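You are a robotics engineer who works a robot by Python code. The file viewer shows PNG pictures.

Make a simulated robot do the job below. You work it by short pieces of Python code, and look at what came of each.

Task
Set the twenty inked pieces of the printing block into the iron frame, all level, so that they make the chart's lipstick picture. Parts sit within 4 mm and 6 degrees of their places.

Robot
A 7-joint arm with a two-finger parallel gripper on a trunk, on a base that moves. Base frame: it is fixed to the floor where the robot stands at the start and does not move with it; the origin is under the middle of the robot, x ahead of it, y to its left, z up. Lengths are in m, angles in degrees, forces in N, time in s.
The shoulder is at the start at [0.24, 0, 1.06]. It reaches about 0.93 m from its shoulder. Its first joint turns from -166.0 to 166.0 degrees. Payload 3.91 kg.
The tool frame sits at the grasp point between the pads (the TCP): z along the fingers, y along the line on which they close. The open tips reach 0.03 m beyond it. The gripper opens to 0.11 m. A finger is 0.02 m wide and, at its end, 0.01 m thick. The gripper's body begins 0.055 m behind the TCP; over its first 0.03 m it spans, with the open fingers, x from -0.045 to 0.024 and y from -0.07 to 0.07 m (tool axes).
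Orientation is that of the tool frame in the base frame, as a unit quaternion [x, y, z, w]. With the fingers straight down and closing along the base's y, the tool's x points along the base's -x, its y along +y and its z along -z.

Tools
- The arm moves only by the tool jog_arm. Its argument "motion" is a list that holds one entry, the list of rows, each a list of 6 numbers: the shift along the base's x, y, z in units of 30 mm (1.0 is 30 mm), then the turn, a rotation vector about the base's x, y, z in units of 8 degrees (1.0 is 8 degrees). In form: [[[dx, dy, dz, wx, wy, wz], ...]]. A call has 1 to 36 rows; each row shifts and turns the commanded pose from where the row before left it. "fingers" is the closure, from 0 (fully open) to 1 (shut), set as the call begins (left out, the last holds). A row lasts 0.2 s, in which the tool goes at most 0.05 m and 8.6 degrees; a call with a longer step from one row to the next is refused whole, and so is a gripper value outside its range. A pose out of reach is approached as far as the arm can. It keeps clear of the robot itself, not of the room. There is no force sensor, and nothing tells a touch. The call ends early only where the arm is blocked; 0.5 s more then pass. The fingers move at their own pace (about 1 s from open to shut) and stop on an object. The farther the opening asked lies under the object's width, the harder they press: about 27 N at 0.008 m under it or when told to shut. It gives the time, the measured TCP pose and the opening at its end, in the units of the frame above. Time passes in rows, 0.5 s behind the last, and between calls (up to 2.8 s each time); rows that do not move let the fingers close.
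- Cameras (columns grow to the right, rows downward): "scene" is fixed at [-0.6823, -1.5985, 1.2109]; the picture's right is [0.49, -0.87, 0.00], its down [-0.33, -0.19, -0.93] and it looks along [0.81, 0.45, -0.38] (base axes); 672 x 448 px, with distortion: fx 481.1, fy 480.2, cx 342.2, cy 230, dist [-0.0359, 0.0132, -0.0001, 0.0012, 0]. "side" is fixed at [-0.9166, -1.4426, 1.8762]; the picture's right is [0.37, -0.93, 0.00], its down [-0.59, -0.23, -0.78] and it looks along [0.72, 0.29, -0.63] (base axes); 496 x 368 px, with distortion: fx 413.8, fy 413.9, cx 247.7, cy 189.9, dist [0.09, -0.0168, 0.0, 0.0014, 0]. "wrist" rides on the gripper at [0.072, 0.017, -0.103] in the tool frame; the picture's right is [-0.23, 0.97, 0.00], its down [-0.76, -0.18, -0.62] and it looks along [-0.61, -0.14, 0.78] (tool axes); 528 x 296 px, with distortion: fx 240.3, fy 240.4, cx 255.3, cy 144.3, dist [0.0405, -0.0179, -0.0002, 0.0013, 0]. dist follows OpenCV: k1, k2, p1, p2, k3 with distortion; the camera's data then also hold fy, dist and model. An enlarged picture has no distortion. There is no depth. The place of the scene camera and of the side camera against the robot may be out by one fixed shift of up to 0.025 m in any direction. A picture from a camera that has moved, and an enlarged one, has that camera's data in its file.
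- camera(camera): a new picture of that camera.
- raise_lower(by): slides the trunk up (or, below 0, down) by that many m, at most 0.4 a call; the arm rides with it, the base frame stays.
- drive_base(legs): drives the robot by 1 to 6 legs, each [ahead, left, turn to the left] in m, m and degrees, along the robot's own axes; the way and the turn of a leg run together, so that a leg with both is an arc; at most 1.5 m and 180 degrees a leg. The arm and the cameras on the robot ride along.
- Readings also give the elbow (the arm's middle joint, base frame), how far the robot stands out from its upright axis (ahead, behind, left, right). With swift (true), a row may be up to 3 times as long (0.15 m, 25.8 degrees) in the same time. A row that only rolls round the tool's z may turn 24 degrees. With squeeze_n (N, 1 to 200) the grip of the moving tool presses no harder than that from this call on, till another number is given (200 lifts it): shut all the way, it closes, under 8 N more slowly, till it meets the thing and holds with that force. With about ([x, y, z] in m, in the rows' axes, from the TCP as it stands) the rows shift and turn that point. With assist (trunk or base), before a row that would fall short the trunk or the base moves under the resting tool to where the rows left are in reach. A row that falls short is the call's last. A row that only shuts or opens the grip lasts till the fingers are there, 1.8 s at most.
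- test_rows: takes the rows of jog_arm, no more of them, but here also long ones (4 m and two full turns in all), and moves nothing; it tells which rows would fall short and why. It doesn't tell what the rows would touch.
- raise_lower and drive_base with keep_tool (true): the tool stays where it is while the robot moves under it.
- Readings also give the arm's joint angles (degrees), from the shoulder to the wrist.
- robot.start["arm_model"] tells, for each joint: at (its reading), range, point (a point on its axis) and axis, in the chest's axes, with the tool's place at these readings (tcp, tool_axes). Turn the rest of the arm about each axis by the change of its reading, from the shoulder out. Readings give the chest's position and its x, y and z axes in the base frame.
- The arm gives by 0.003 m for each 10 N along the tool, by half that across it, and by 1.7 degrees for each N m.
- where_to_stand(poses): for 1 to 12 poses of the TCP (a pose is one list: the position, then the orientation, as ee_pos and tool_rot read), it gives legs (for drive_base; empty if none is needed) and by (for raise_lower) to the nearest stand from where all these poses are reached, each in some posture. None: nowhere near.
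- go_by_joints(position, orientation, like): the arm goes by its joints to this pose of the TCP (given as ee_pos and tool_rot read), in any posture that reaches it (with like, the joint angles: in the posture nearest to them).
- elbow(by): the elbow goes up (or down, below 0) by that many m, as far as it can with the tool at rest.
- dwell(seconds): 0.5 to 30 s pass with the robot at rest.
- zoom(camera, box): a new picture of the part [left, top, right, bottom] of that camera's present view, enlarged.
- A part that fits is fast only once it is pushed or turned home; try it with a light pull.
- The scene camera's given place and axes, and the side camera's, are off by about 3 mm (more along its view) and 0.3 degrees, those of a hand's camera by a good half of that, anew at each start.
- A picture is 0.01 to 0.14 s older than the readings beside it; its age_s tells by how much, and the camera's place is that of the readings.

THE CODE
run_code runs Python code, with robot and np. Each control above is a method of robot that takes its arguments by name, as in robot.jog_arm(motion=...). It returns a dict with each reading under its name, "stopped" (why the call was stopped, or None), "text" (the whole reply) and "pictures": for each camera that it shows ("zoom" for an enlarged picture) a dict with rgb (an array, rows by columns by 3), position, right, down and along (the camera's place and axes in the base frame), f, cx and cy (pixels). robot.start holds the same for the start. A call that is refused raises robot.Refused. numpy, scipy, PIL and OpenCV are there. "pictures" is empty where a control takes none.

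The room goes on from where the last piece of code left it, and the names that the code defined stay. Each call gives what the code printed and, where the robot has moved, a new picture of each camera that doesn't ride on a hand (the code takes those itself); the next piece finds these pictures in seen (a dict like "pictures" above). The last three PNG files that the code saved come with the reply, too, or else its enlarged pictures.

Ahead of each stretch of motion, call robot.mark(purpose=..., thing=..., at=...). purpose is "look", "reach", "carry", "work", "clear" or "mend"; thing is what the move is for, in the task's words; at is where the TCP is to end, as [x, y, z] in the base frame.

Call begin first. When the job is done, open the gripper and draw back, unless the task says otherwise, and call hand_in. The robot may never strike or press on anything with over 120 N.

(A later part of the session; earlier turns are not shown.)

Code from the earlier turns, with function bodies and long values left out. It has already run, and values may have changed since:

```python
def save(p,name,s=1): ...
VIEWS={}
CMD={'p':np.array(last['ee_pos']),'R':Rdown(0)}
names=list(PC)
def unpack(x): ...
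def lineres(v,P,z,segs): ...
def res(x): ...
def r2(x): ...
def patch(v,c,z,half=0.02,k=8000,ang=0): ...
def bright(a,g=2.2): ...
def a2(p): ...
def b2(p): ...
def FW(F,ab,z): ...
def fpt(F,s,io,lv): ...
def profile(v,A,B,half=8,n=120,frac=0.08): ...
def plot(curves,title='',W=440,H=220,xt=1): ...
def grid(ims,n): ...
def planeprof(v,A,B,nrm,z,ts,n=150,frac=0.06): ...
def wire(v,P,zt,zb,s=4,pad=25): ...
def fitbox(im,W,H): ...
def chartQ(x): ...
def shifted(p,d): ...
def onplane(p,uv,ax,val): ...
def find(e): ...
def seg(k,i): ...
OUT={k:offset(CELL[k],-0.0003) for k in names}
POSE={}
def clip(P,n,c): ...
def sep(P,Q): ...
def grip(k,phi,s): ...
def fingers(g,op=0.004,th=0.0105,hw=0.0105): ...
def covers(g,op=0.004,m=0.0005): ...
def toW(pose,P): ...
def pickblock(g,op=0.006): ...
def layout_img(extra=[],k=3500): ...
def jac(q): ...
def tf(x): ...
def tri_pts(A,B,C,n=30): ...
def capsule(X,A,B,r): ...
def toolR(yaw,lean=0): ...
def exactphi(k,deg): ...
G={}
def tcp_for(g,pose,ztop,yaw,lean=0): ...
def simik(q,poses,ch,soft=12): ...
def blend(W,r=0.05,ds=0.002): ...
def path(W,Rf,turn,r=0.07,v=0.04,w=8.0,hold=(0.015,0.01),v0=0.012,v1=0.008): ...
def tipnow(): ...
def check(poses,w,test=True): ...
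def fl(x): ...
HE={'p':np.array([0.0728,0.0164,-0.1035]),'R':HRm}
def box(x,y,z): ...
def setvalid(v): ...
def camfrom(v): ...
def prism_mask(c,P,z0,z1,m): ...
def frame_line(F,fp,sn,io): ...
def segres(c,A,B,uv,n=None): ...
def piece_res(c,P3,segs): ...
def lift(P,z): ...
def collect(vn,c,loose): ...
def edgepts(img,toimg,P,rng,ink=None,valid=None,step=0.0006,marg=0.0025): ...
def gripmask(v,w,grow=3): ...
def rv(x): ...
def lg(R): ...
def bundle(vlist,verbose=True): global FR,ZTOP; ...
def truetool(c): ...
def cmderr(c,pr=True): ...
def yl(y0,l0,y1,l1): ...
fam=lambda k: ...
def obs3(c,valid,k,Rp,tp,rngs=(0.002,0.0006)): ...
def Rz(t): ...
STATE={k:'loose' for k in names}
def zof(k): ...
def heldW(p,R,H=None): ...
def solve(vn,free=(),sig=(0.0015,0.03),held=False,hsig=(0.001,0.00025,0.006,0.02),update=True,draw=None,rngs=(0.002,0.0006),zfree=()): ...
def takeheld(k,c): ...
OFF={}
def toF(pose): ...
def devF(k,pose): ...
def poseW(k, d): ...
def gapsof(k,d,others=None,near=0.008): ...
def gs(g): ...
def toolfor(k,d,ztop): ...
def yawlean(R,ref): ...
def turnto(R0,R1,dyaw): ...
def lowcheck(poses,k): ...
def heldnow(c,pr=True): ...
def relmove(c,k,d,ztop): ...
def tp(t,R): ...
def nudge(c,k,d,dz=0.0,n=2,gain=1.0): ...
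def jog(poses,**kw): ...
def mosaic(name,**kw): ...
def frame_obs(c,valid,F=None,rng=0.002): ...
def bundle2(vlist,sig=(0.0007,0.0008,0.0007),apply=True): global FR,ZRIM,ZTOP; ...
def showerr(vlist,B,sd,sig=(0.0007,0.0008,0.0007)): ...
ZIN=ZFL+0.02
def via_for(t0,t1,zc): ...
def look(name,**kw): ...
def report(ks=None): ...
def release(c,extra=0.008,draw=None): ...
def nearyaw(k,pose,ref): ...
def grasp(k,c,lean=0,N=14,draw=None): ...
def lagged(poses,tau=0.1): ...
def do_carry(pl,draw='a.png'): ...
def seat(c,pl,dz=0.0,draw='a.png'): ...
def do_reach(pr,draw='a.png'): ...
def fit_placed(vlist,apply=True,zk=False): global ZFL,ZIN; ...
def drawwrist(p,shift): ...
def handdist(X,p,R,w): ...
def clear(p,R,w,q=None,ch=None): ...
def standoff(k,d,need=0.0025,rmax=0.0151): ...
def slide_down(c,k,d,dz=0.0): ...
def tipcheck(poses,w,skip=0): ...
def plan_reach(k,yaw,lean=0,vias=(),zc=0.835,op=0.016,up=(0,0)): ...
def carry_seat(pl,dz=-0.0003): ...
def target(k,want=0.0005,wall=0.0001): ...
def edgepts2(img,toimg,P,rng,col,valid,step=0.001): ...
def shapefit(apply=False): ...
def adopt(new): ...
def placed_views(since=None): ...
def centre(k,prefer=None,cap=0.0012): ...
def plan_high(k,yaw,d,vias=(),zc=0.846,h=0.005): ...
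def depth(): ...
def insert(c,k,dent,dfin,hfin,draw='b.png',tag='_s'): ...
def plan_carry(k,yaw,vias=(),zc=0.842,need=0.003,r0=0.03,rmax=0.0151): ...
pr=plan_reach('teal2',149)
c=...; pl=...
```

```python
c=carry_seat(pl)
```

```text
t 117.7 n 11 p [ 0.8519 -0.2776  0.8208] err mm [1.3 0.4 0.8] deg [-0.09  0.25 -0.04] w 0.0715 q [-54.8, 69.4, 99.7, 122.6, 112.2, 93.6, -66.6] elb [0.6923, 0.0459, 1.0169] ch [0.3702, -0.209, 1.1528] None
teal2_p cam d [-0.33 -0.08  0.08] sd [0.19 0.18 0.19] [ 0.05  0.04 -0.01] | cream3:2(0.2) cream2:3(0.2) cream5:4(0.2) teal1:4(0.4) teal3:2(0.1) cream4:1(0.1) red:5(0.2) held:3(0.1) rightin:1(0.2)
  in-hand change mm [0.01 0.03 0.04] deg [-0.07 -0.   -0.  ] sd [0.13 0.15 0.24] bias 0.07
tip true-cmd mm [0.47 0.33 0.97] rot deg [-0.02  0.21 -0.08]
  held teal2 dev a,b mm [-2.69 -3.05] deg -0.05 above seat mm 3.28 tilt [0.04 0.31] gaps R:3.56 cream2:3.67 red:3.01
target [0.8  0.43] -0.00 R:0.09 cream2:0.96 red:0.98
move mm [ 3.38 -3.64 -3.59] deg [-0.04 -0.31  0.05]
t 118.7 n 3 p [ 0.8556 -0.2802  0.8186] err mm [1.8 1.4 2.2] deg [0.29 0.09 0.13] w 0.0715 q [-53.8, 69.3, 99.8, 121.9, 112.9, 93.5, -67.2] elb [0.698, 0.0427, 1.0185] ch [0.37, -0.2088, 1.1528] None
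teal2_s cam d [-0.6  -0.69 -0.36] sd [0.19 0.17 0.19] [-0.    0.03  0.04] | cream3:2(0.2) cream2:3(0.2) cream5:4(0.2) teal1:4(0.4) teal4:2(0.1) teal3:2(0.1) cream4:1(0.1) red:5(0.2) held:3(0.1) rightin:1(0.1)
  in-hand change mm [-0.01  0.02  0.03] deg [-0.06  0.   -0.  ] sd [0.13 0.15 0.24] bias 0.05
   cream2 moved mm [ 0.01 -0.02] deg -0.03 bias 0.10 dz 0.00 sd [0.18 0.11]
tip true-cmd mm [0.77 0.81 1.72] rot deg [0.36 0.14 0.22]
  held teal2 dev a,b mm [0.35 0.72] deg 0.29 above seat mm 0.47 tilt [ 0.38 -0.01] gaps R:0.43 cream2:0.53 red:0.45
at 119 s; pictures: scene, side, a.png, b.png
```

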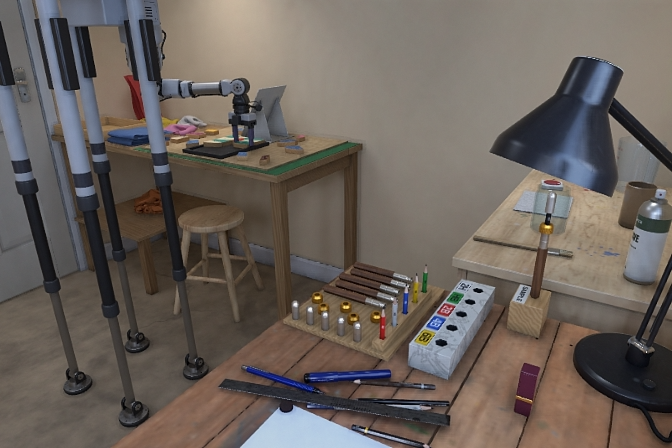

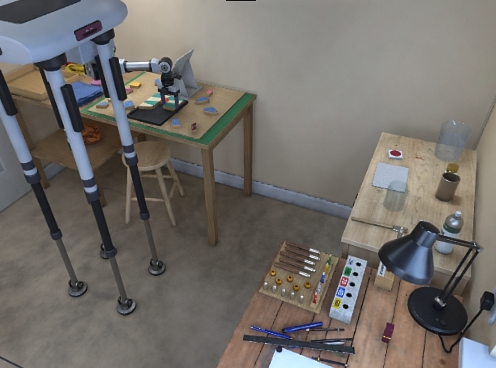

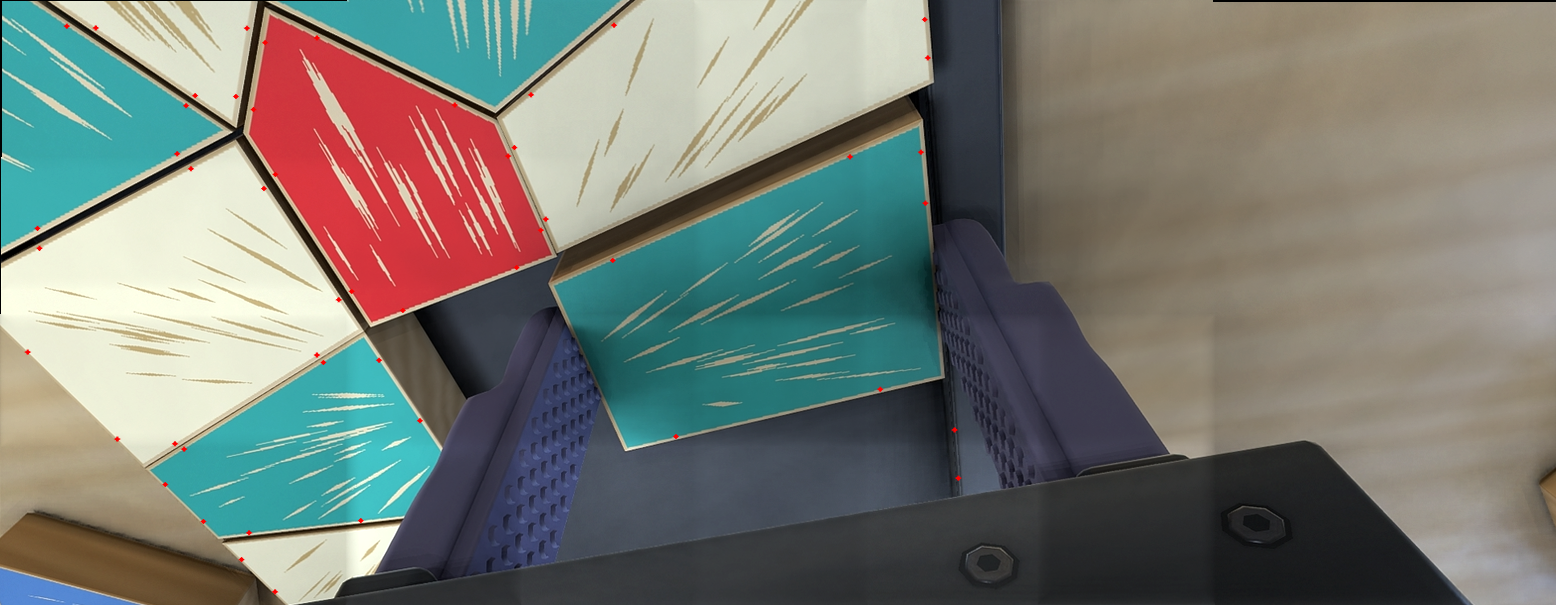

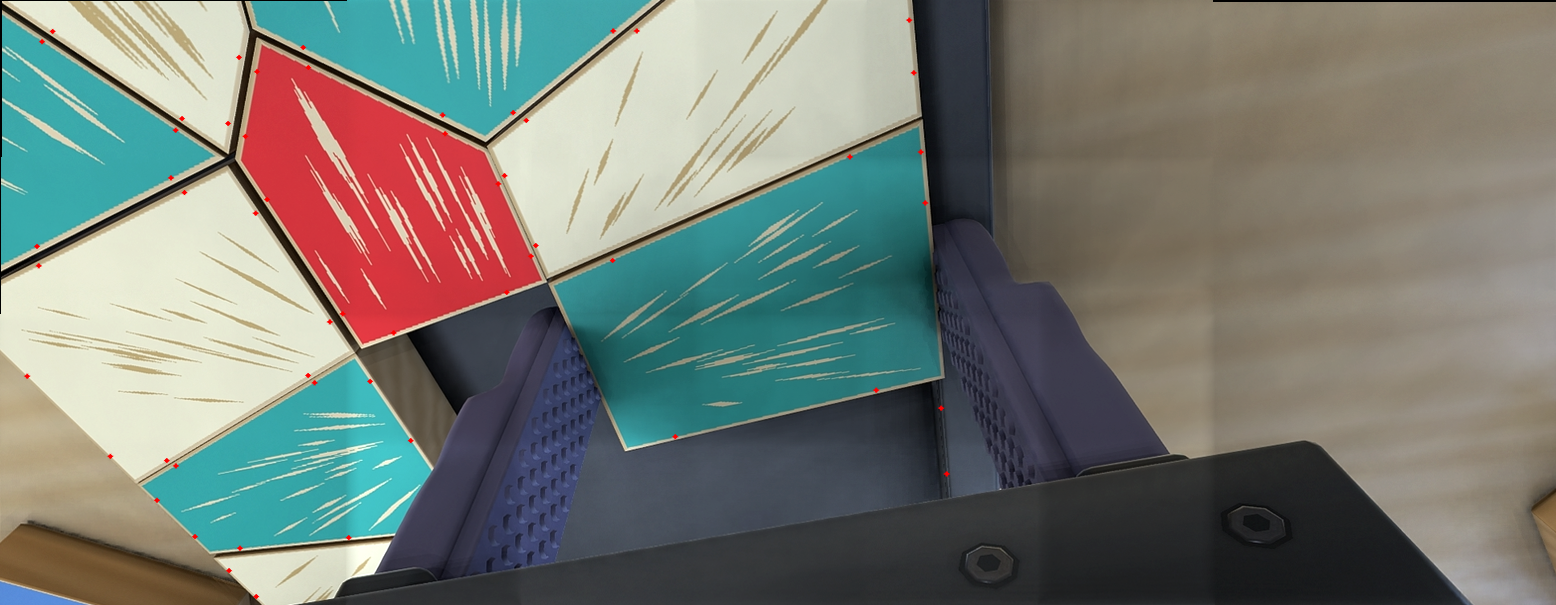

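```python
c=release(c)
print('trial for pink:');_=plan_reach('pink',193,vias=[(0.87,-0.39),(0.98,-0.43)])
print('cream1:');pr=plan_reach('cream1',86)
if pr['ok']:
    c=do_reach(pr)
```

```text
opened 0.0806 t 120.3
teal2_r cam d [-0.56 -0.69 -0.4 ] sd [0.18 0.16 0.18] [0.   0.02 0.03] | cream3:2(0.2) cream2:4(0.3) cream5:4(0.2) teal1:4(0.4) teal4:2(0.1) teal3:2(0.1) teal2:3(0.2) cream4:1(0.1) red:5(0.1) rightin:1(0.1)
   teal2 moved mm [-0.02  0.11] deg -0.08 bias 0.11 dz 0.00 sd [0.16 0.13]
  teal2   dev [0.25 0.7 ] deg 0.21 R:0.57 cream2:0.64 red:0.36
trial for pink:
rows 12 clear 8 mm fore at row 11 end 8 q end [-11.  75.  82.  55. 106.  88. -57.] margins [110.  47.  49.  24.  53.  17.  93.] max step 10.0
every row is in reach
yaw 178 -> 193 tips clear 3.2 mm of teal2
cream1:
rows 15 clear 32 mm cam at row 1 end 186 q end [-93.  85. 103. 112. 100.  80.  73.] margins [70. 38. 44. 20. 53. 20. 99.] max step 12.0
every row is in reach
yaw 178 -> 87 tips clear 3.2 mm of teal2
t 123.8 n 15 p [0.8271 0.0612 0.8404] err mm [0.3 1.3 0.2] deg [-0.16  0.   -0.01] w 0.0886 q [-93.6, 85.4, 102.5, 112.5, 99.0, 80.3, 73.3] elb [0.4821, 0.1496, 1.1116] ch [0.371, -0.2083, 1.1475] None
cream1_h cam d [-0.18  0.41  0.37] sd [0.28 0.26 0.23] [ 0.04 -0.03 -0.  ] | yellow:4(0.6) purple:3(0.3) cream1:5(0.7) bB2:4(1.0)
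   cream1 moved mm [-0.57 -0.38] deg 0.06 bias 0.09 dz 0.00 sd [0.2 0.2]
tip true-cmd mm [-0.    1.54  0.56] rot deg [-0.11 -0.02  0.04]
at 124 s; pictures: scene, side, a.png
```

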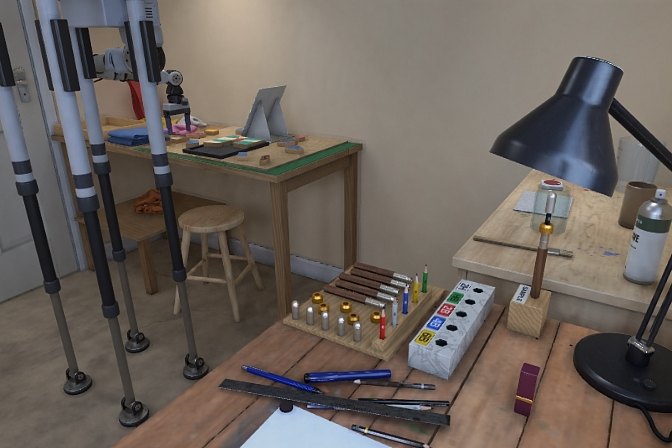

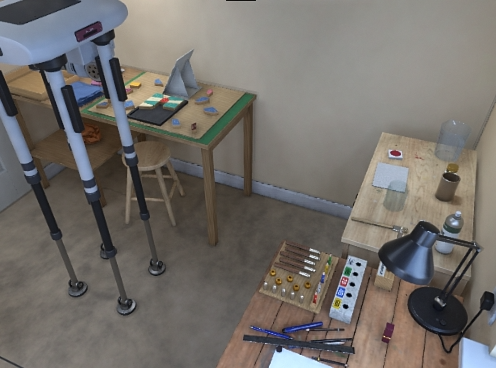

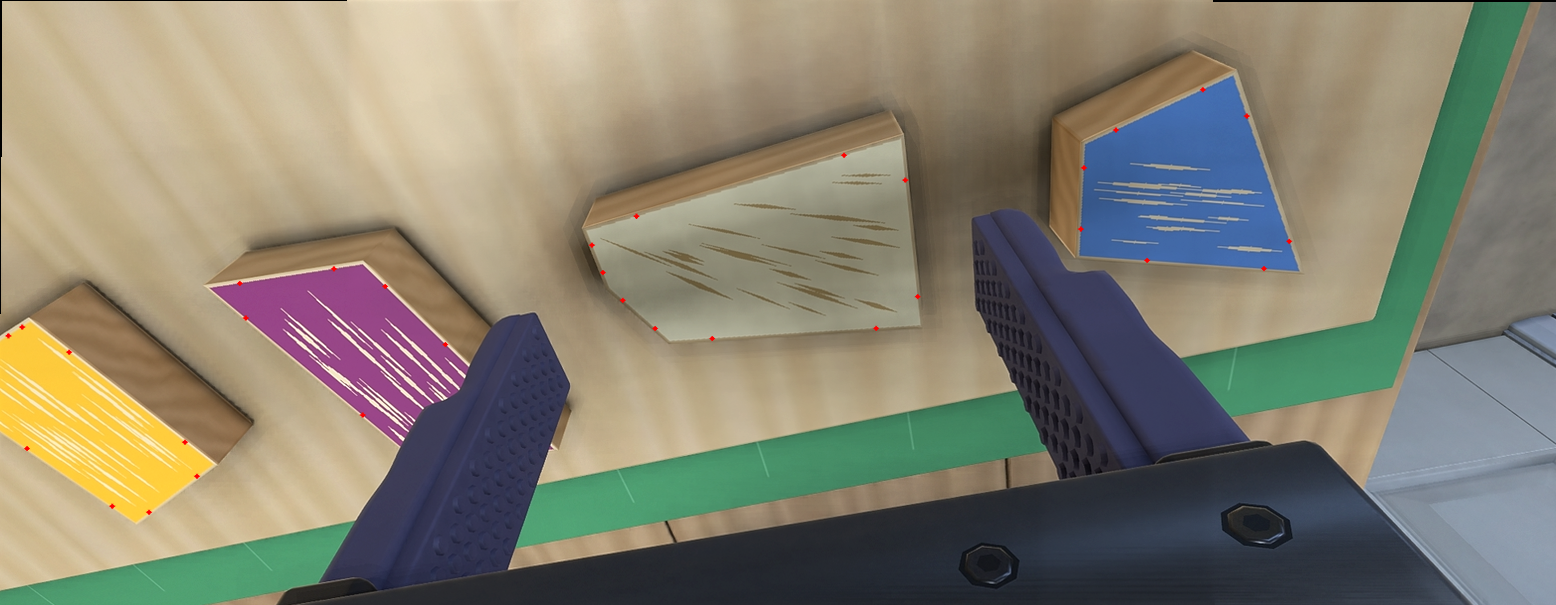

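```python
last=robot.elbow(by=0.09);print(last['text'])
c=look('cream1_h2',free=['cream1']);cmderr(c)
c=grasp('cream1',c,draw='a.png')
pl=plan_carry('cream1',178)
```

```text
t: 125.0
ee_pos: [0.8277, 0.0611, 0.8421]
tool_rot: [-0.686, 0.728, -0.001, 0.0]
gripper_width: 0.0886
joint angles: [-89.2, 99.1, 112.4, 112.6, 89.8, 65.8, 71.9]
elbow: [0.5093, 0.1507, 1.1907]
trunk travel left (down, up): [-0.665, 0.017]
robot x, y, heading: [0.2286, -0.2092, 0.3]
stands out: [0.657, 0.34, 0.423, 0.34]
chest position: [0.3707, -0.207, 1.1494]
chest axes: [[1.0, 0.0012, 0.0001], [-0.0012, 1.0, -0.0002], [-0.0001, 0.0002, 1.0]]
cream1_h2 cam d [-0.16  0.16 -0.39] sd [0.28 0.25 0.23] [0.01 0.   0.01] | yellow:4(0.5) purple:3(0.2) cream1:5(0.8) bB2:4(0.8)
   cream1 moved mm [-0.05  0.  ] deg -0.01 bias 0.09 dz 0.00 sd [0.2  0.19]
tip true-cmd mm [0.39 1.05 1.12] rot deg [-0.11 -0.12  0.09]
finger room 16.9 mm to bB2
t 127.4 n 1 p [0.8268 0.0593 0.8123] err mm [0.8 0.3 0.9] deg [-0.08  0.08  0.02] w 0.0718 q [-88.1, 96.6, 115.3, 111.2, 92.8, 64.0, 71.2] elb [0.5127, 0.1478, 1.1767] ch [0.3708, -0.2072, 1.1494] None
width read 71.8, piece 72.4
cream1_g cam d [-0.02  0.05  0.  ] sd [0.28 0.24 0.22] [-0.   -0.05  0.03] | yellow:3(0.5) purple:3(0.3) cream1:3(0.1) bB2:4(0.9)
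   cream1 moved mm [ 0.79 -0.03] deg -0.10 bias 0.02 dz 0.00 sd [0.26 0.2 ]
tip true-cmd mm [0.79 0.62 0.84] rot deg [-0.09 -0.02 -0.01]
grip depth mm 7.96 grip centre off mm [ 0.11 -0.19  0.  ]
cream1 target [0.8  0.23] -0.00 R:0.09 teal2:0.96 | standoff [-3.1 -2.6] gap 3.2
rows 16 clear 67 mm cam at row 12 end 77 q end [-51.  92. 113. 130. 103.  71. -79.] margins [74. 21. 33. 14. 61. 41. 93.] max step 13.0
every row is in reach
held piece clear 3.0 mm of rim
held piece clear 3.0 mm of rim
fingers over []
at 127 s; pictures: scene, side, a.png
```

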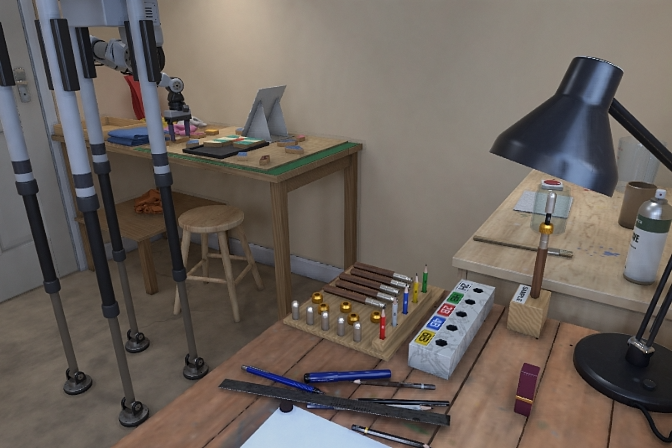

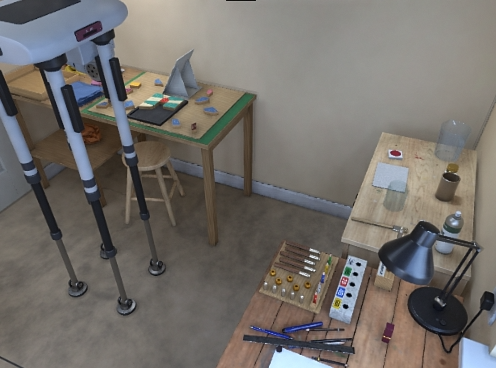

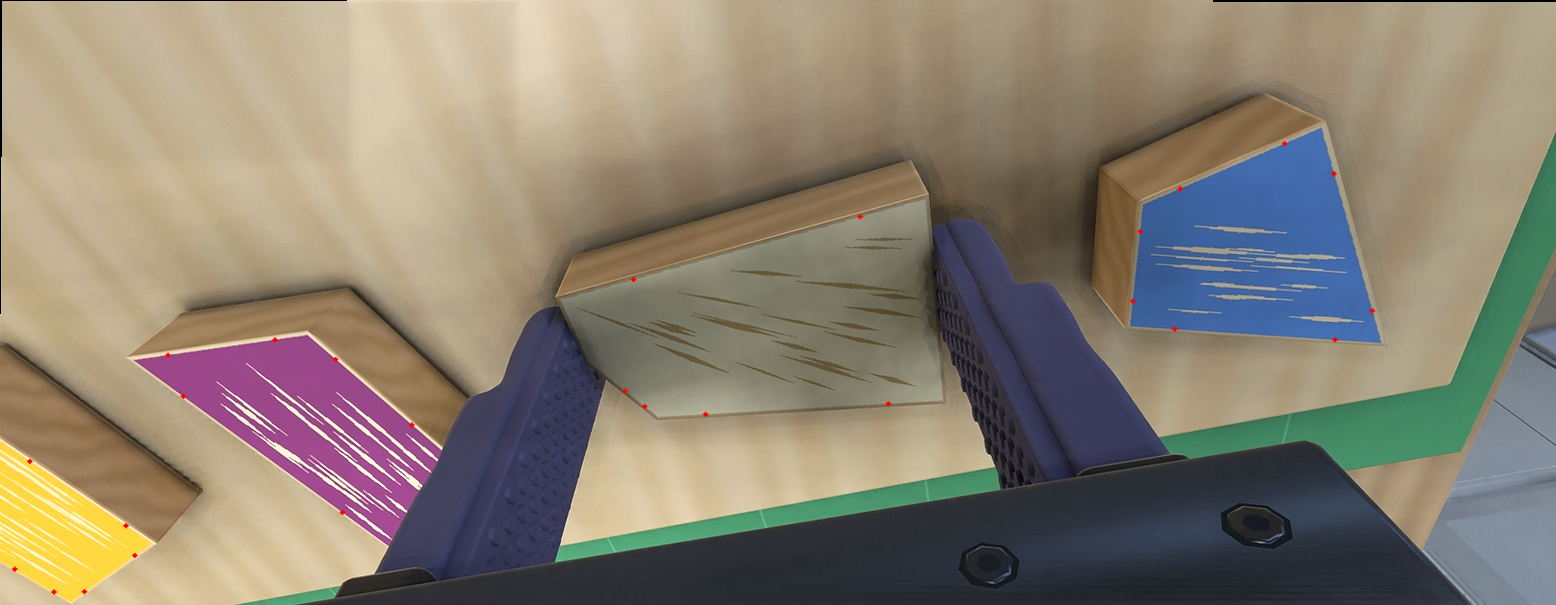

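```python
OFF['cream1'][1]=0.0004
c=carry_seat(pl)
```

```text
t 131.0 n 16 p [ 0.8111 -0.2762  0.8208] err mm [0.3 0.5 0.2] deg [ 0.15 -0.18 -0.15] w 0.0716 q [-50.8, 92.4, 113.3, 129.9, 103.8, 70.9, -78.7] elb [0.7228, 0.0509, 1.1543] ch [0.3704, -0.2091, 1.1522] None
cream1_p cam d [ 0.64  0.29 -0.15] sd [0.22 0.17 0.19] [ 0.02 -0.02 -0.04] | bR1:2(0.2) cream5:2(0.1) teal1:4(0.4) teal2:2(0.3) cream4:4(0.2) red:2(0.1) held:3(0.1) rightin:1(0.0) leftin:1(0.7) leftout:1(0.5)
  in-hand change mm [-0.01  0.09  0.  ] deg [-0.02 -0.01 -0.04] sd [0.22 0.16 0.24] bias 0.01
tip true-cmd mm [0.37 0.98 0.2 ] rot deg [ 0.15 -0.05 -0.14]
  held cream1 dev a,b mm [-3.06 -2.21] deg -0.15 above seat mm 2.47 tilt [ 0.2  -0.01] gaps R:3.90 teal2:3.07
target [0.8 0.4] -0.00 R:0.09 teal2:0.79
move mm [ 2.45 -3.99 -2.78] deg [-0.2   0.01  0.15]
t 131.9 n 3 p [ 0.8136 -0.2785  0.8184] err mm [0.3 2.1 0.6] deg [0.35 0.05 0.04] w 0.0716 q [-50.0, 92.0, 113.4, 129.2, 103.8, 71.0, -79.3] elb [0.7298, 0.0488, 1.1507] ch [0.3703, -0.2089, 1.1522] None
cream1_s cam d [-0.16 -0.13  0.36] sd [0.22 0.24 0.28] [0.05 0.01 0.04] | bR1:2(0.1) cream5:2(0.1) teal1:4(0.6) teal2:3(0.2) cream4:4(0.3) red:2(0.1) held:3(0.1) leftin:1(0.5) leftout:1(0.6)
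  in-hand change mm [-0.02  0.    0.  ] deg [-0.02 -0.   -0.  ] sd [0.22 0.16 0.24] bias 0.01
   teal2 moved mm [-0.   -0.01] deg 0.07 bias 0.05 dz 0.00 sd [0.21 0.21]
tip true-cmd mm [0.16 1.76 0.93] rot deg [ 0.43 -0.01  0.04]
  held cream1 dev a,b mm [0.06 0.18] deg 0.18 above seat mm 0.43 tilt [0.28 0.05] gaps R:0.75 teal2:1.03
at 132 s; pictures: scene, side, a.png, b.png
```

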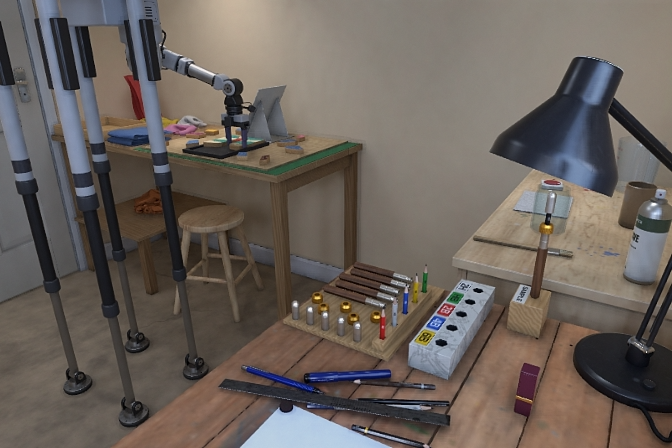

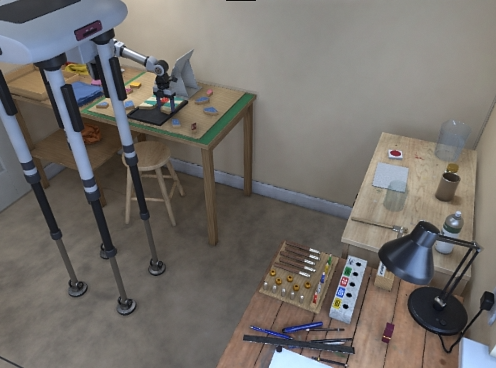

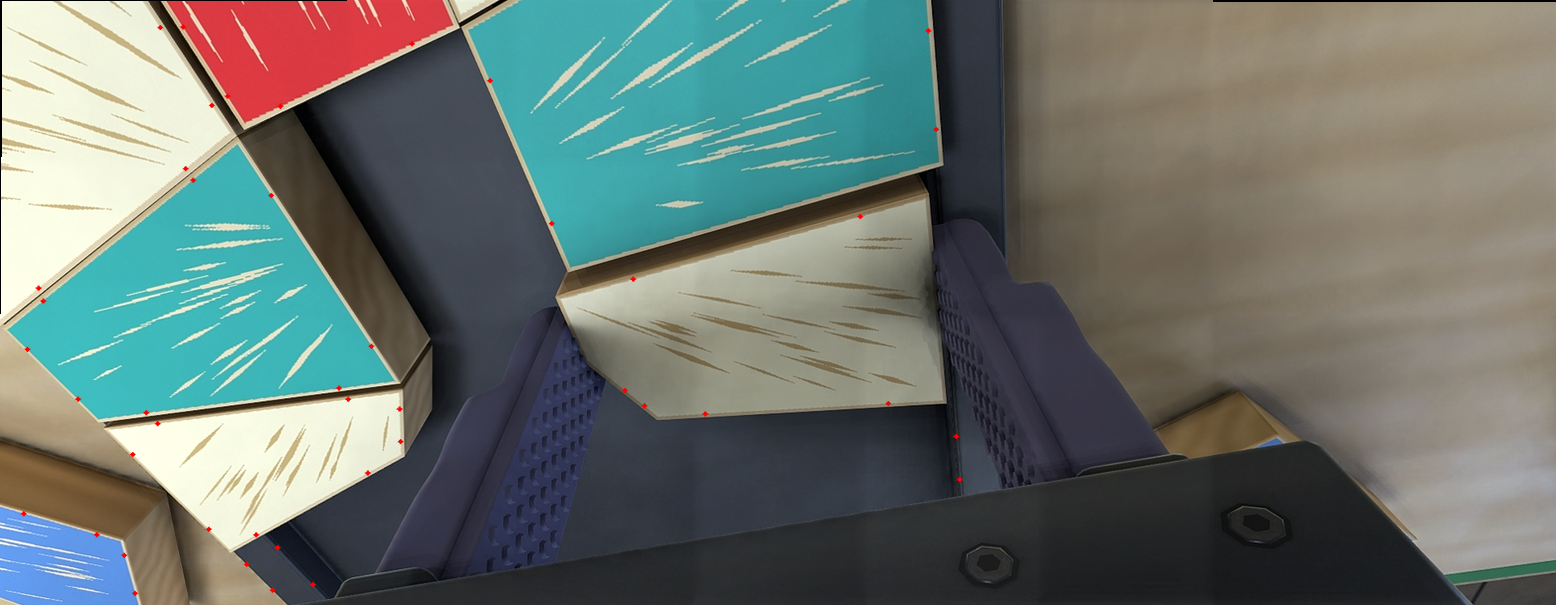

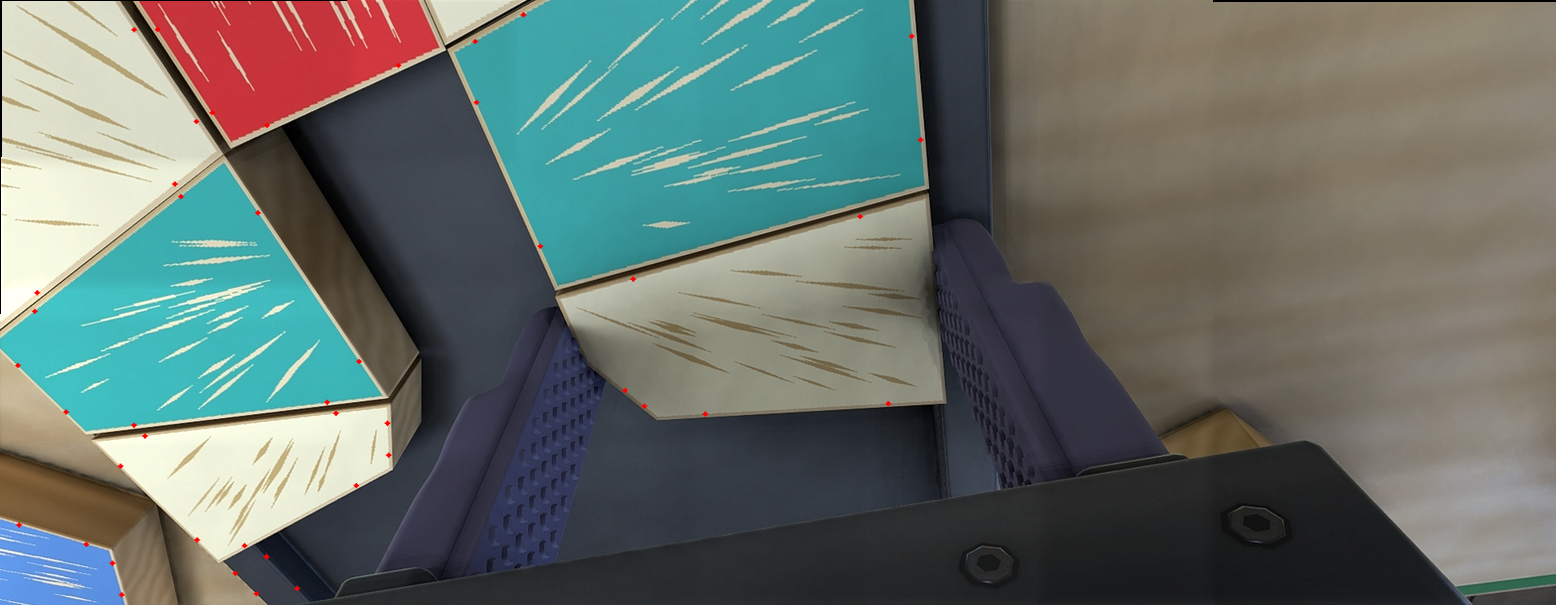

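```python
c=release(c)
pr=plan_reach('pink',193,vias=[(0.87,-0.40),(0.99,-0.44)])
ch=np.array(last['chest position']);Q=simik(last['joint angles'],pr['poses'],ch);print([(round(clear(p,R,0.05,q,ch)[0]*1e3),clear(p,R,0.05,q,ch)[1]) for (p,R),q in zip(pr['poses'],Q)])
g=G['pink'];print(g['T'],np.array(g['I'])*1e3,g['w'],covers(g),pickblock(g,0.008))
save(VIEWS['cream1_r']['rgb'][::2,::2],'a.png')
```

```text
opened 0.0806 t 132.8
cream1_r cam d [0.38 0.92 0.16] sd [0.21 0.21 0.24] [ 0.06 -0.02 -0.02] | cream1:4(0.6) bR1:2(0.1) cream5:2(0.0) teal1:4(0.5) teal2:4(0.8) cream4:4(0.2) red:2(0.1) leftin:1(0.7) leftout:1(0.7)
   cream1 moved mm [ 0.29 -0.36] deg -0.09 bias 0.04 dz 0.00 sd [0.18 0.18]
  cream1  dev [0.41 0.48] deg 0.09 R:0.45 teal2:0.74
rows 13 clear 25 mm wall at row 11 end 25 q end [-11.  85. 101.  56.  87.  78. -58.] margins [113.  29.  36.  17.  63.  35.  87.] max step 9.0
every row is in reach
yaw 178 -> 193 tips clear 2.5 mm of cream1
[(73, 'cam'), (65, 'cam'), (70, 'cam'), (87, 'cam'), (84, 'body'), (78, 'body'), (76, 'fore'), (65, 'fore'), (56, 'fore'), (50, 'fore'), (36, 'wall'), (25, 'wall'), (25, 'wall')]
['vertex', 'flat'] [[ 5.3437  5.3437]
 [-6.5    12.5   ]] 0.03126578177853418 ['maroon', 'purple', 'yellow'] []
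at 133 s; pictures: scene, side, a.png
```

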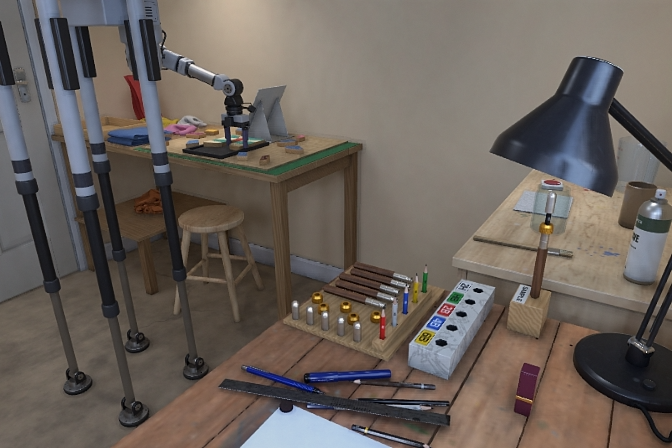

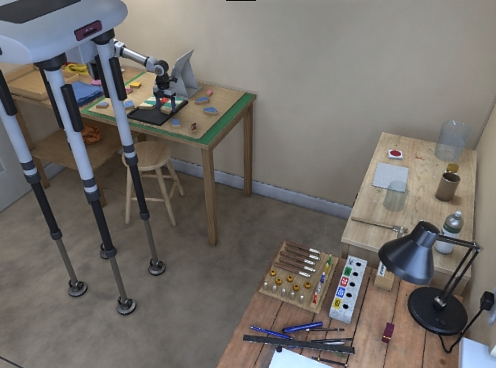

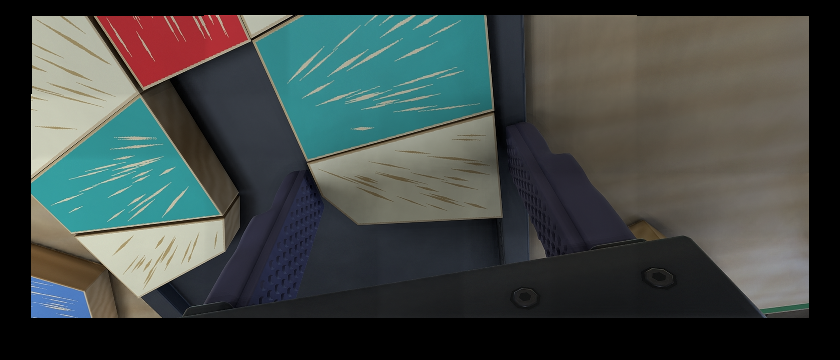

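```python
c=do_reach(pr)
c=grasp('pink',c,draw='b.png')
OFF['pink']=np.array([0,-0.0005])
pl=plan_carry('pink',88,vias=[(0.98,-0.435),(0.87,-0.39)])
```

```text
t 135.9 n 13 p [ 1.1032 -0.4019  0.8399] err mm [ 0.6  1.2 -0.3] deg [0.33 0.15 0.16] w 0.0476 q [-10.3, 85.9, 101.8, 55.5, 86.8, 78.2, -58.5] elb [0.8309, -0.1787, 1.1222] ch [0.3703, -0.2091, 1.1522] None
pink_h cam d [-0.07  0.02  0.17] sd [0.48 0.48 0.44] [-0.    0.01 -0.  ] | pink:5(0.4)
   pink moved mm [ 0.6 -0.2] deg 0.01 bias -0.02 dz -0.00 sd [0.55 0.51]
tip true-cmd mm [0.41 1.01 0.05] rot deg [0.26 0.15 0.16]
finger room 66.9 mm to bR2
t 138.4 n 1 p [ 1.1034 -0.4038  0.8123] err mm [ 0.4 -0.   0.9] deg [0.33 0.15 0.15] w 0.0304 q [-9.1, 83.4, 102.7, 53.0, 87.7, 76.1, -57.6] elb [0.8288, -0.184, 1.1019] ch [0.3703, -0.2091, 1.1522] None
width read 30.4, piece 31.3
pink_g cam d [ 0.07  0.01 -0.26] sd [0.49 0.49 0.43] [ 0.   -0.02 -0.  ] | pink:5(0.2)
   pink moved mm [-1.18 -0.14] deg 0.22 bias 0.10 dz 0.00 sd [0.58 0.52]
tip true-cmd mm [0.03 0.58 0.56] rot deg [0.34 0.13 0.15]
grip depth mm 8.24 grip centre off mm [-1.02 -0.03  0.  ]
pink target [ 0.  -0.5] 0.00 cream1:1.41 teal1:1.44 cream4:0.92 | standoff [ 0.4 -4. ] gap 3.0
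rows 18 clear 23 mm fore at row 0 end 132 q end [-60.  95. 116. 134. 105.  68.  16.] margins [103.  25.  31.  11.  59.  35. 114.] max step 10.0
every row is in reach
held piece clear 3.0 mm of cream1
held piece clear 2.5 mm of cream1
fingers over []
at 138 s; pictures: scene, side, a.png, b.png
```

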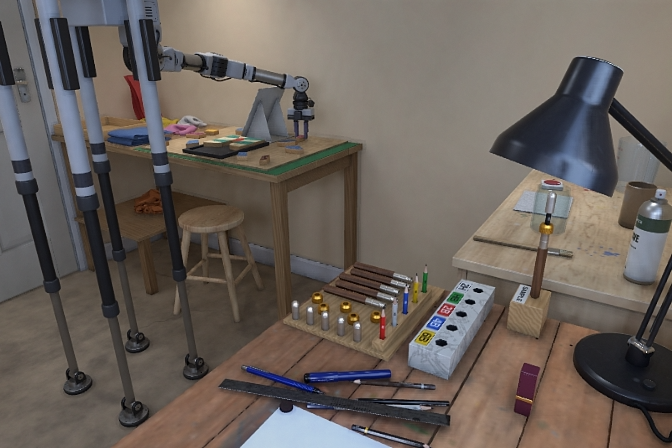

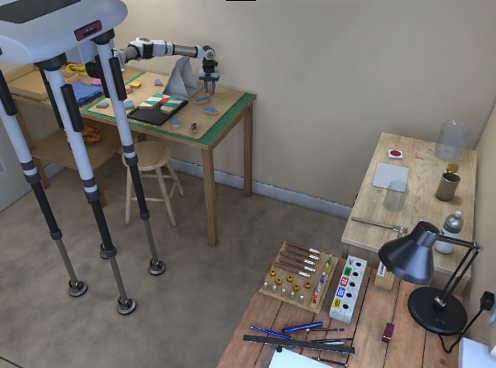

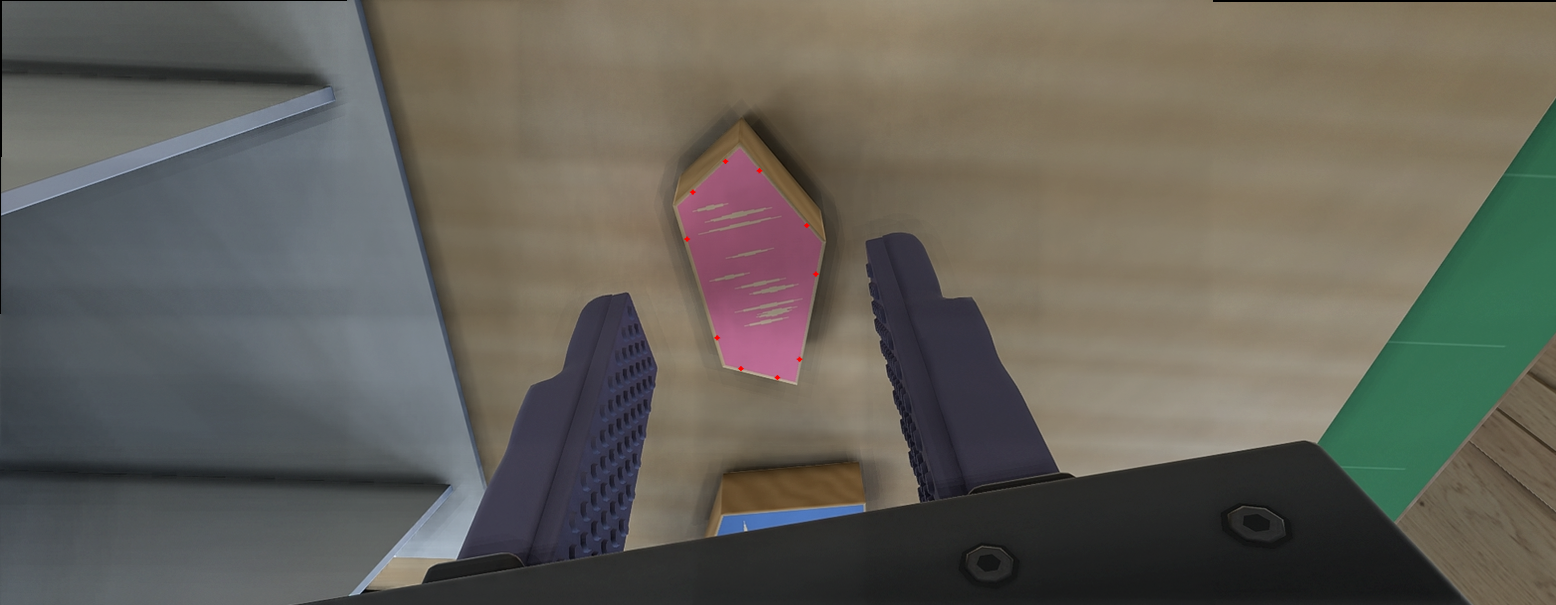

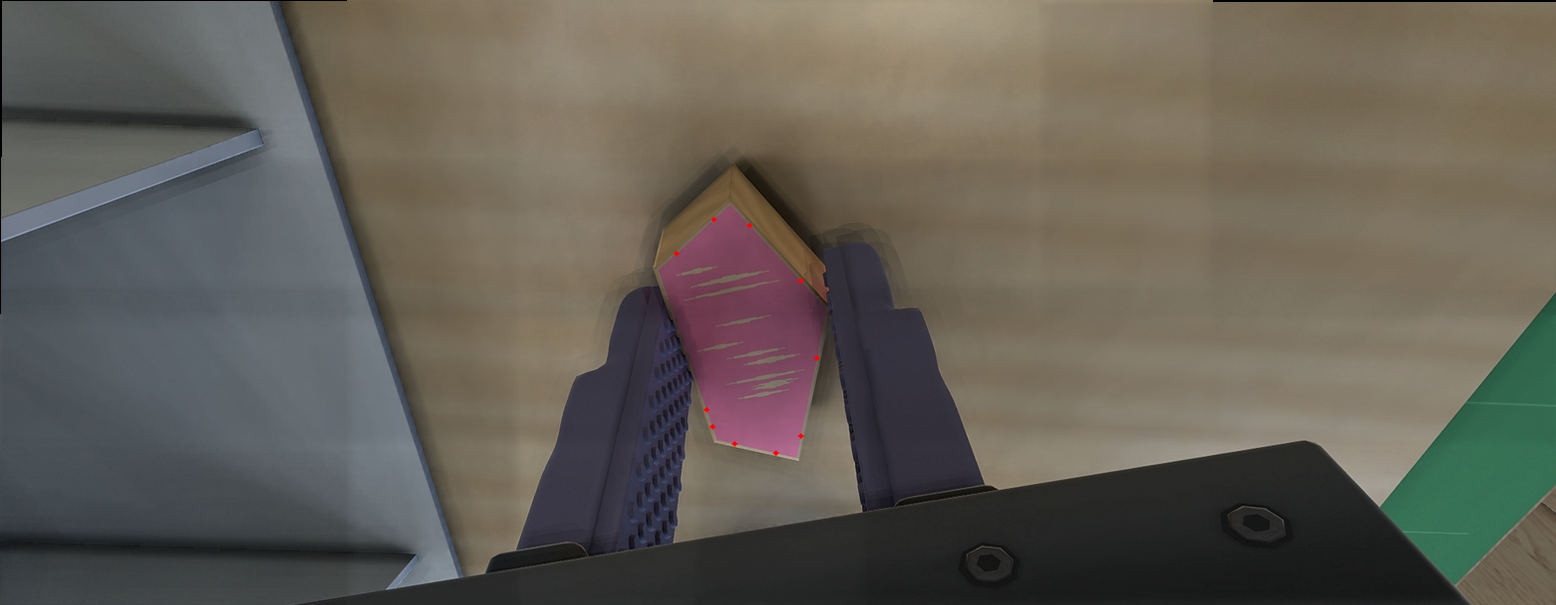

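```python
c=carry_seat(pl)
```

```text
t 142.4 n 18 p [ 0.7966 -0.223   0.8182] err mm [ 2.2  1.7 -2.1] deg [-0.1  -0.15  0.25] w 0.0304 q [-60.4, 95.8, 114.8, 134.5, 104.2, 68.4, 16.5] elb [0.6769, 0.0883, 1.1658] ch [0.3715, -0.2078, 1.1427] None
pink_p cam d [-1.4   0.1   0.74] sd [0.21 0.18 0.12] [0.03 0.06 0.01] | cream1:3(0.3) cream3:4(0.3) cream2:3(0.2) cream5:3(0.2) teal4:4(0.2) teal3:2(0.1) teal2:3(0.4) cream4:3(0.2) red:5(0.3) held:5(0.2) bottomin:1(0.5) bottomout:1(0.4)
  in-hand change mm [ 0.03 -0.03  0.03] deg [-0.    0.05  0.02] sd [0.16 0.06 0.24] bias 0.08
tip true-cmd mm [ 0.59  1.7  -0.81] rot deg [-0.02 -0.1   0.19]
  held pink dev a,b mm [-1.1  -4.29] deg 0.23 above seat mm 1.51 tilt [ 0.08 -0.08] gaps cream1:4.13 teal1:5.22 cream4:1.88
target [ 0.  -0.5] 0.00 cream1:1.34 teal1:1.44 cream4:0.94
move mm [ 3.72 -1.25 -1.8 ] deg [-0.08  0.08 -0.23]
t 143.4 n 3 p [ 0.7983 -0.225   0.8179] err mm [ 0.1  0.9 -0.6] deg [-0.02 -0.23  0.48] w 0.0304 q [-59.9, 95.6, 114.7, 133.7, 104.1, 68.4, 16.6] elb [0.6829, 0.0859, 1.1643] ch [0.3715, -0.2078, 1.1427] None
pink_s cam d [0.65 0.26 0.63] sd [0.22 0.19 0.12] [ 0.04 -0.01 -0.01] | cream1:3(0.1) cream3:4(0.1) cream2:3(0.2) cream5:2(0.2) teal4:4(0.3) teal3:2(0.1) teal2:3(0.5) cream4:3(0.2) red:5(0.2) held:5(0.2) bottomin:1(0.6) bottomout:1(0.6)
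  in-hand change mm [ 0.01 -0.    0.02] deg [-0.    0.03 -0.  ] sd [0.16 0.06 0.24] bias 0.07
   cream1 moved mm [-0.15  0.  ] deg -0.01 bias -0.01 dz -0.00 sd [0.14 0.17]
   cream4 moved mm [-0.13 -0.02] deg 0.01 bias 0.06 dz 0.00 sd [0.19 0.22]
tip true-cmd mm [0.83 1.38 0.14] rot deg [ 0.03 -0.27  0.44]
  held pink dev a,b mm [ 0.33 -0.29] deg 0.25 above seat mm 0.68 tilt [ 0.09 -0.17] gaps cream1:0.82 teal1:1.62 cream4:1.12
at 143 s; pictures: scene, side, a.png, b.png
```

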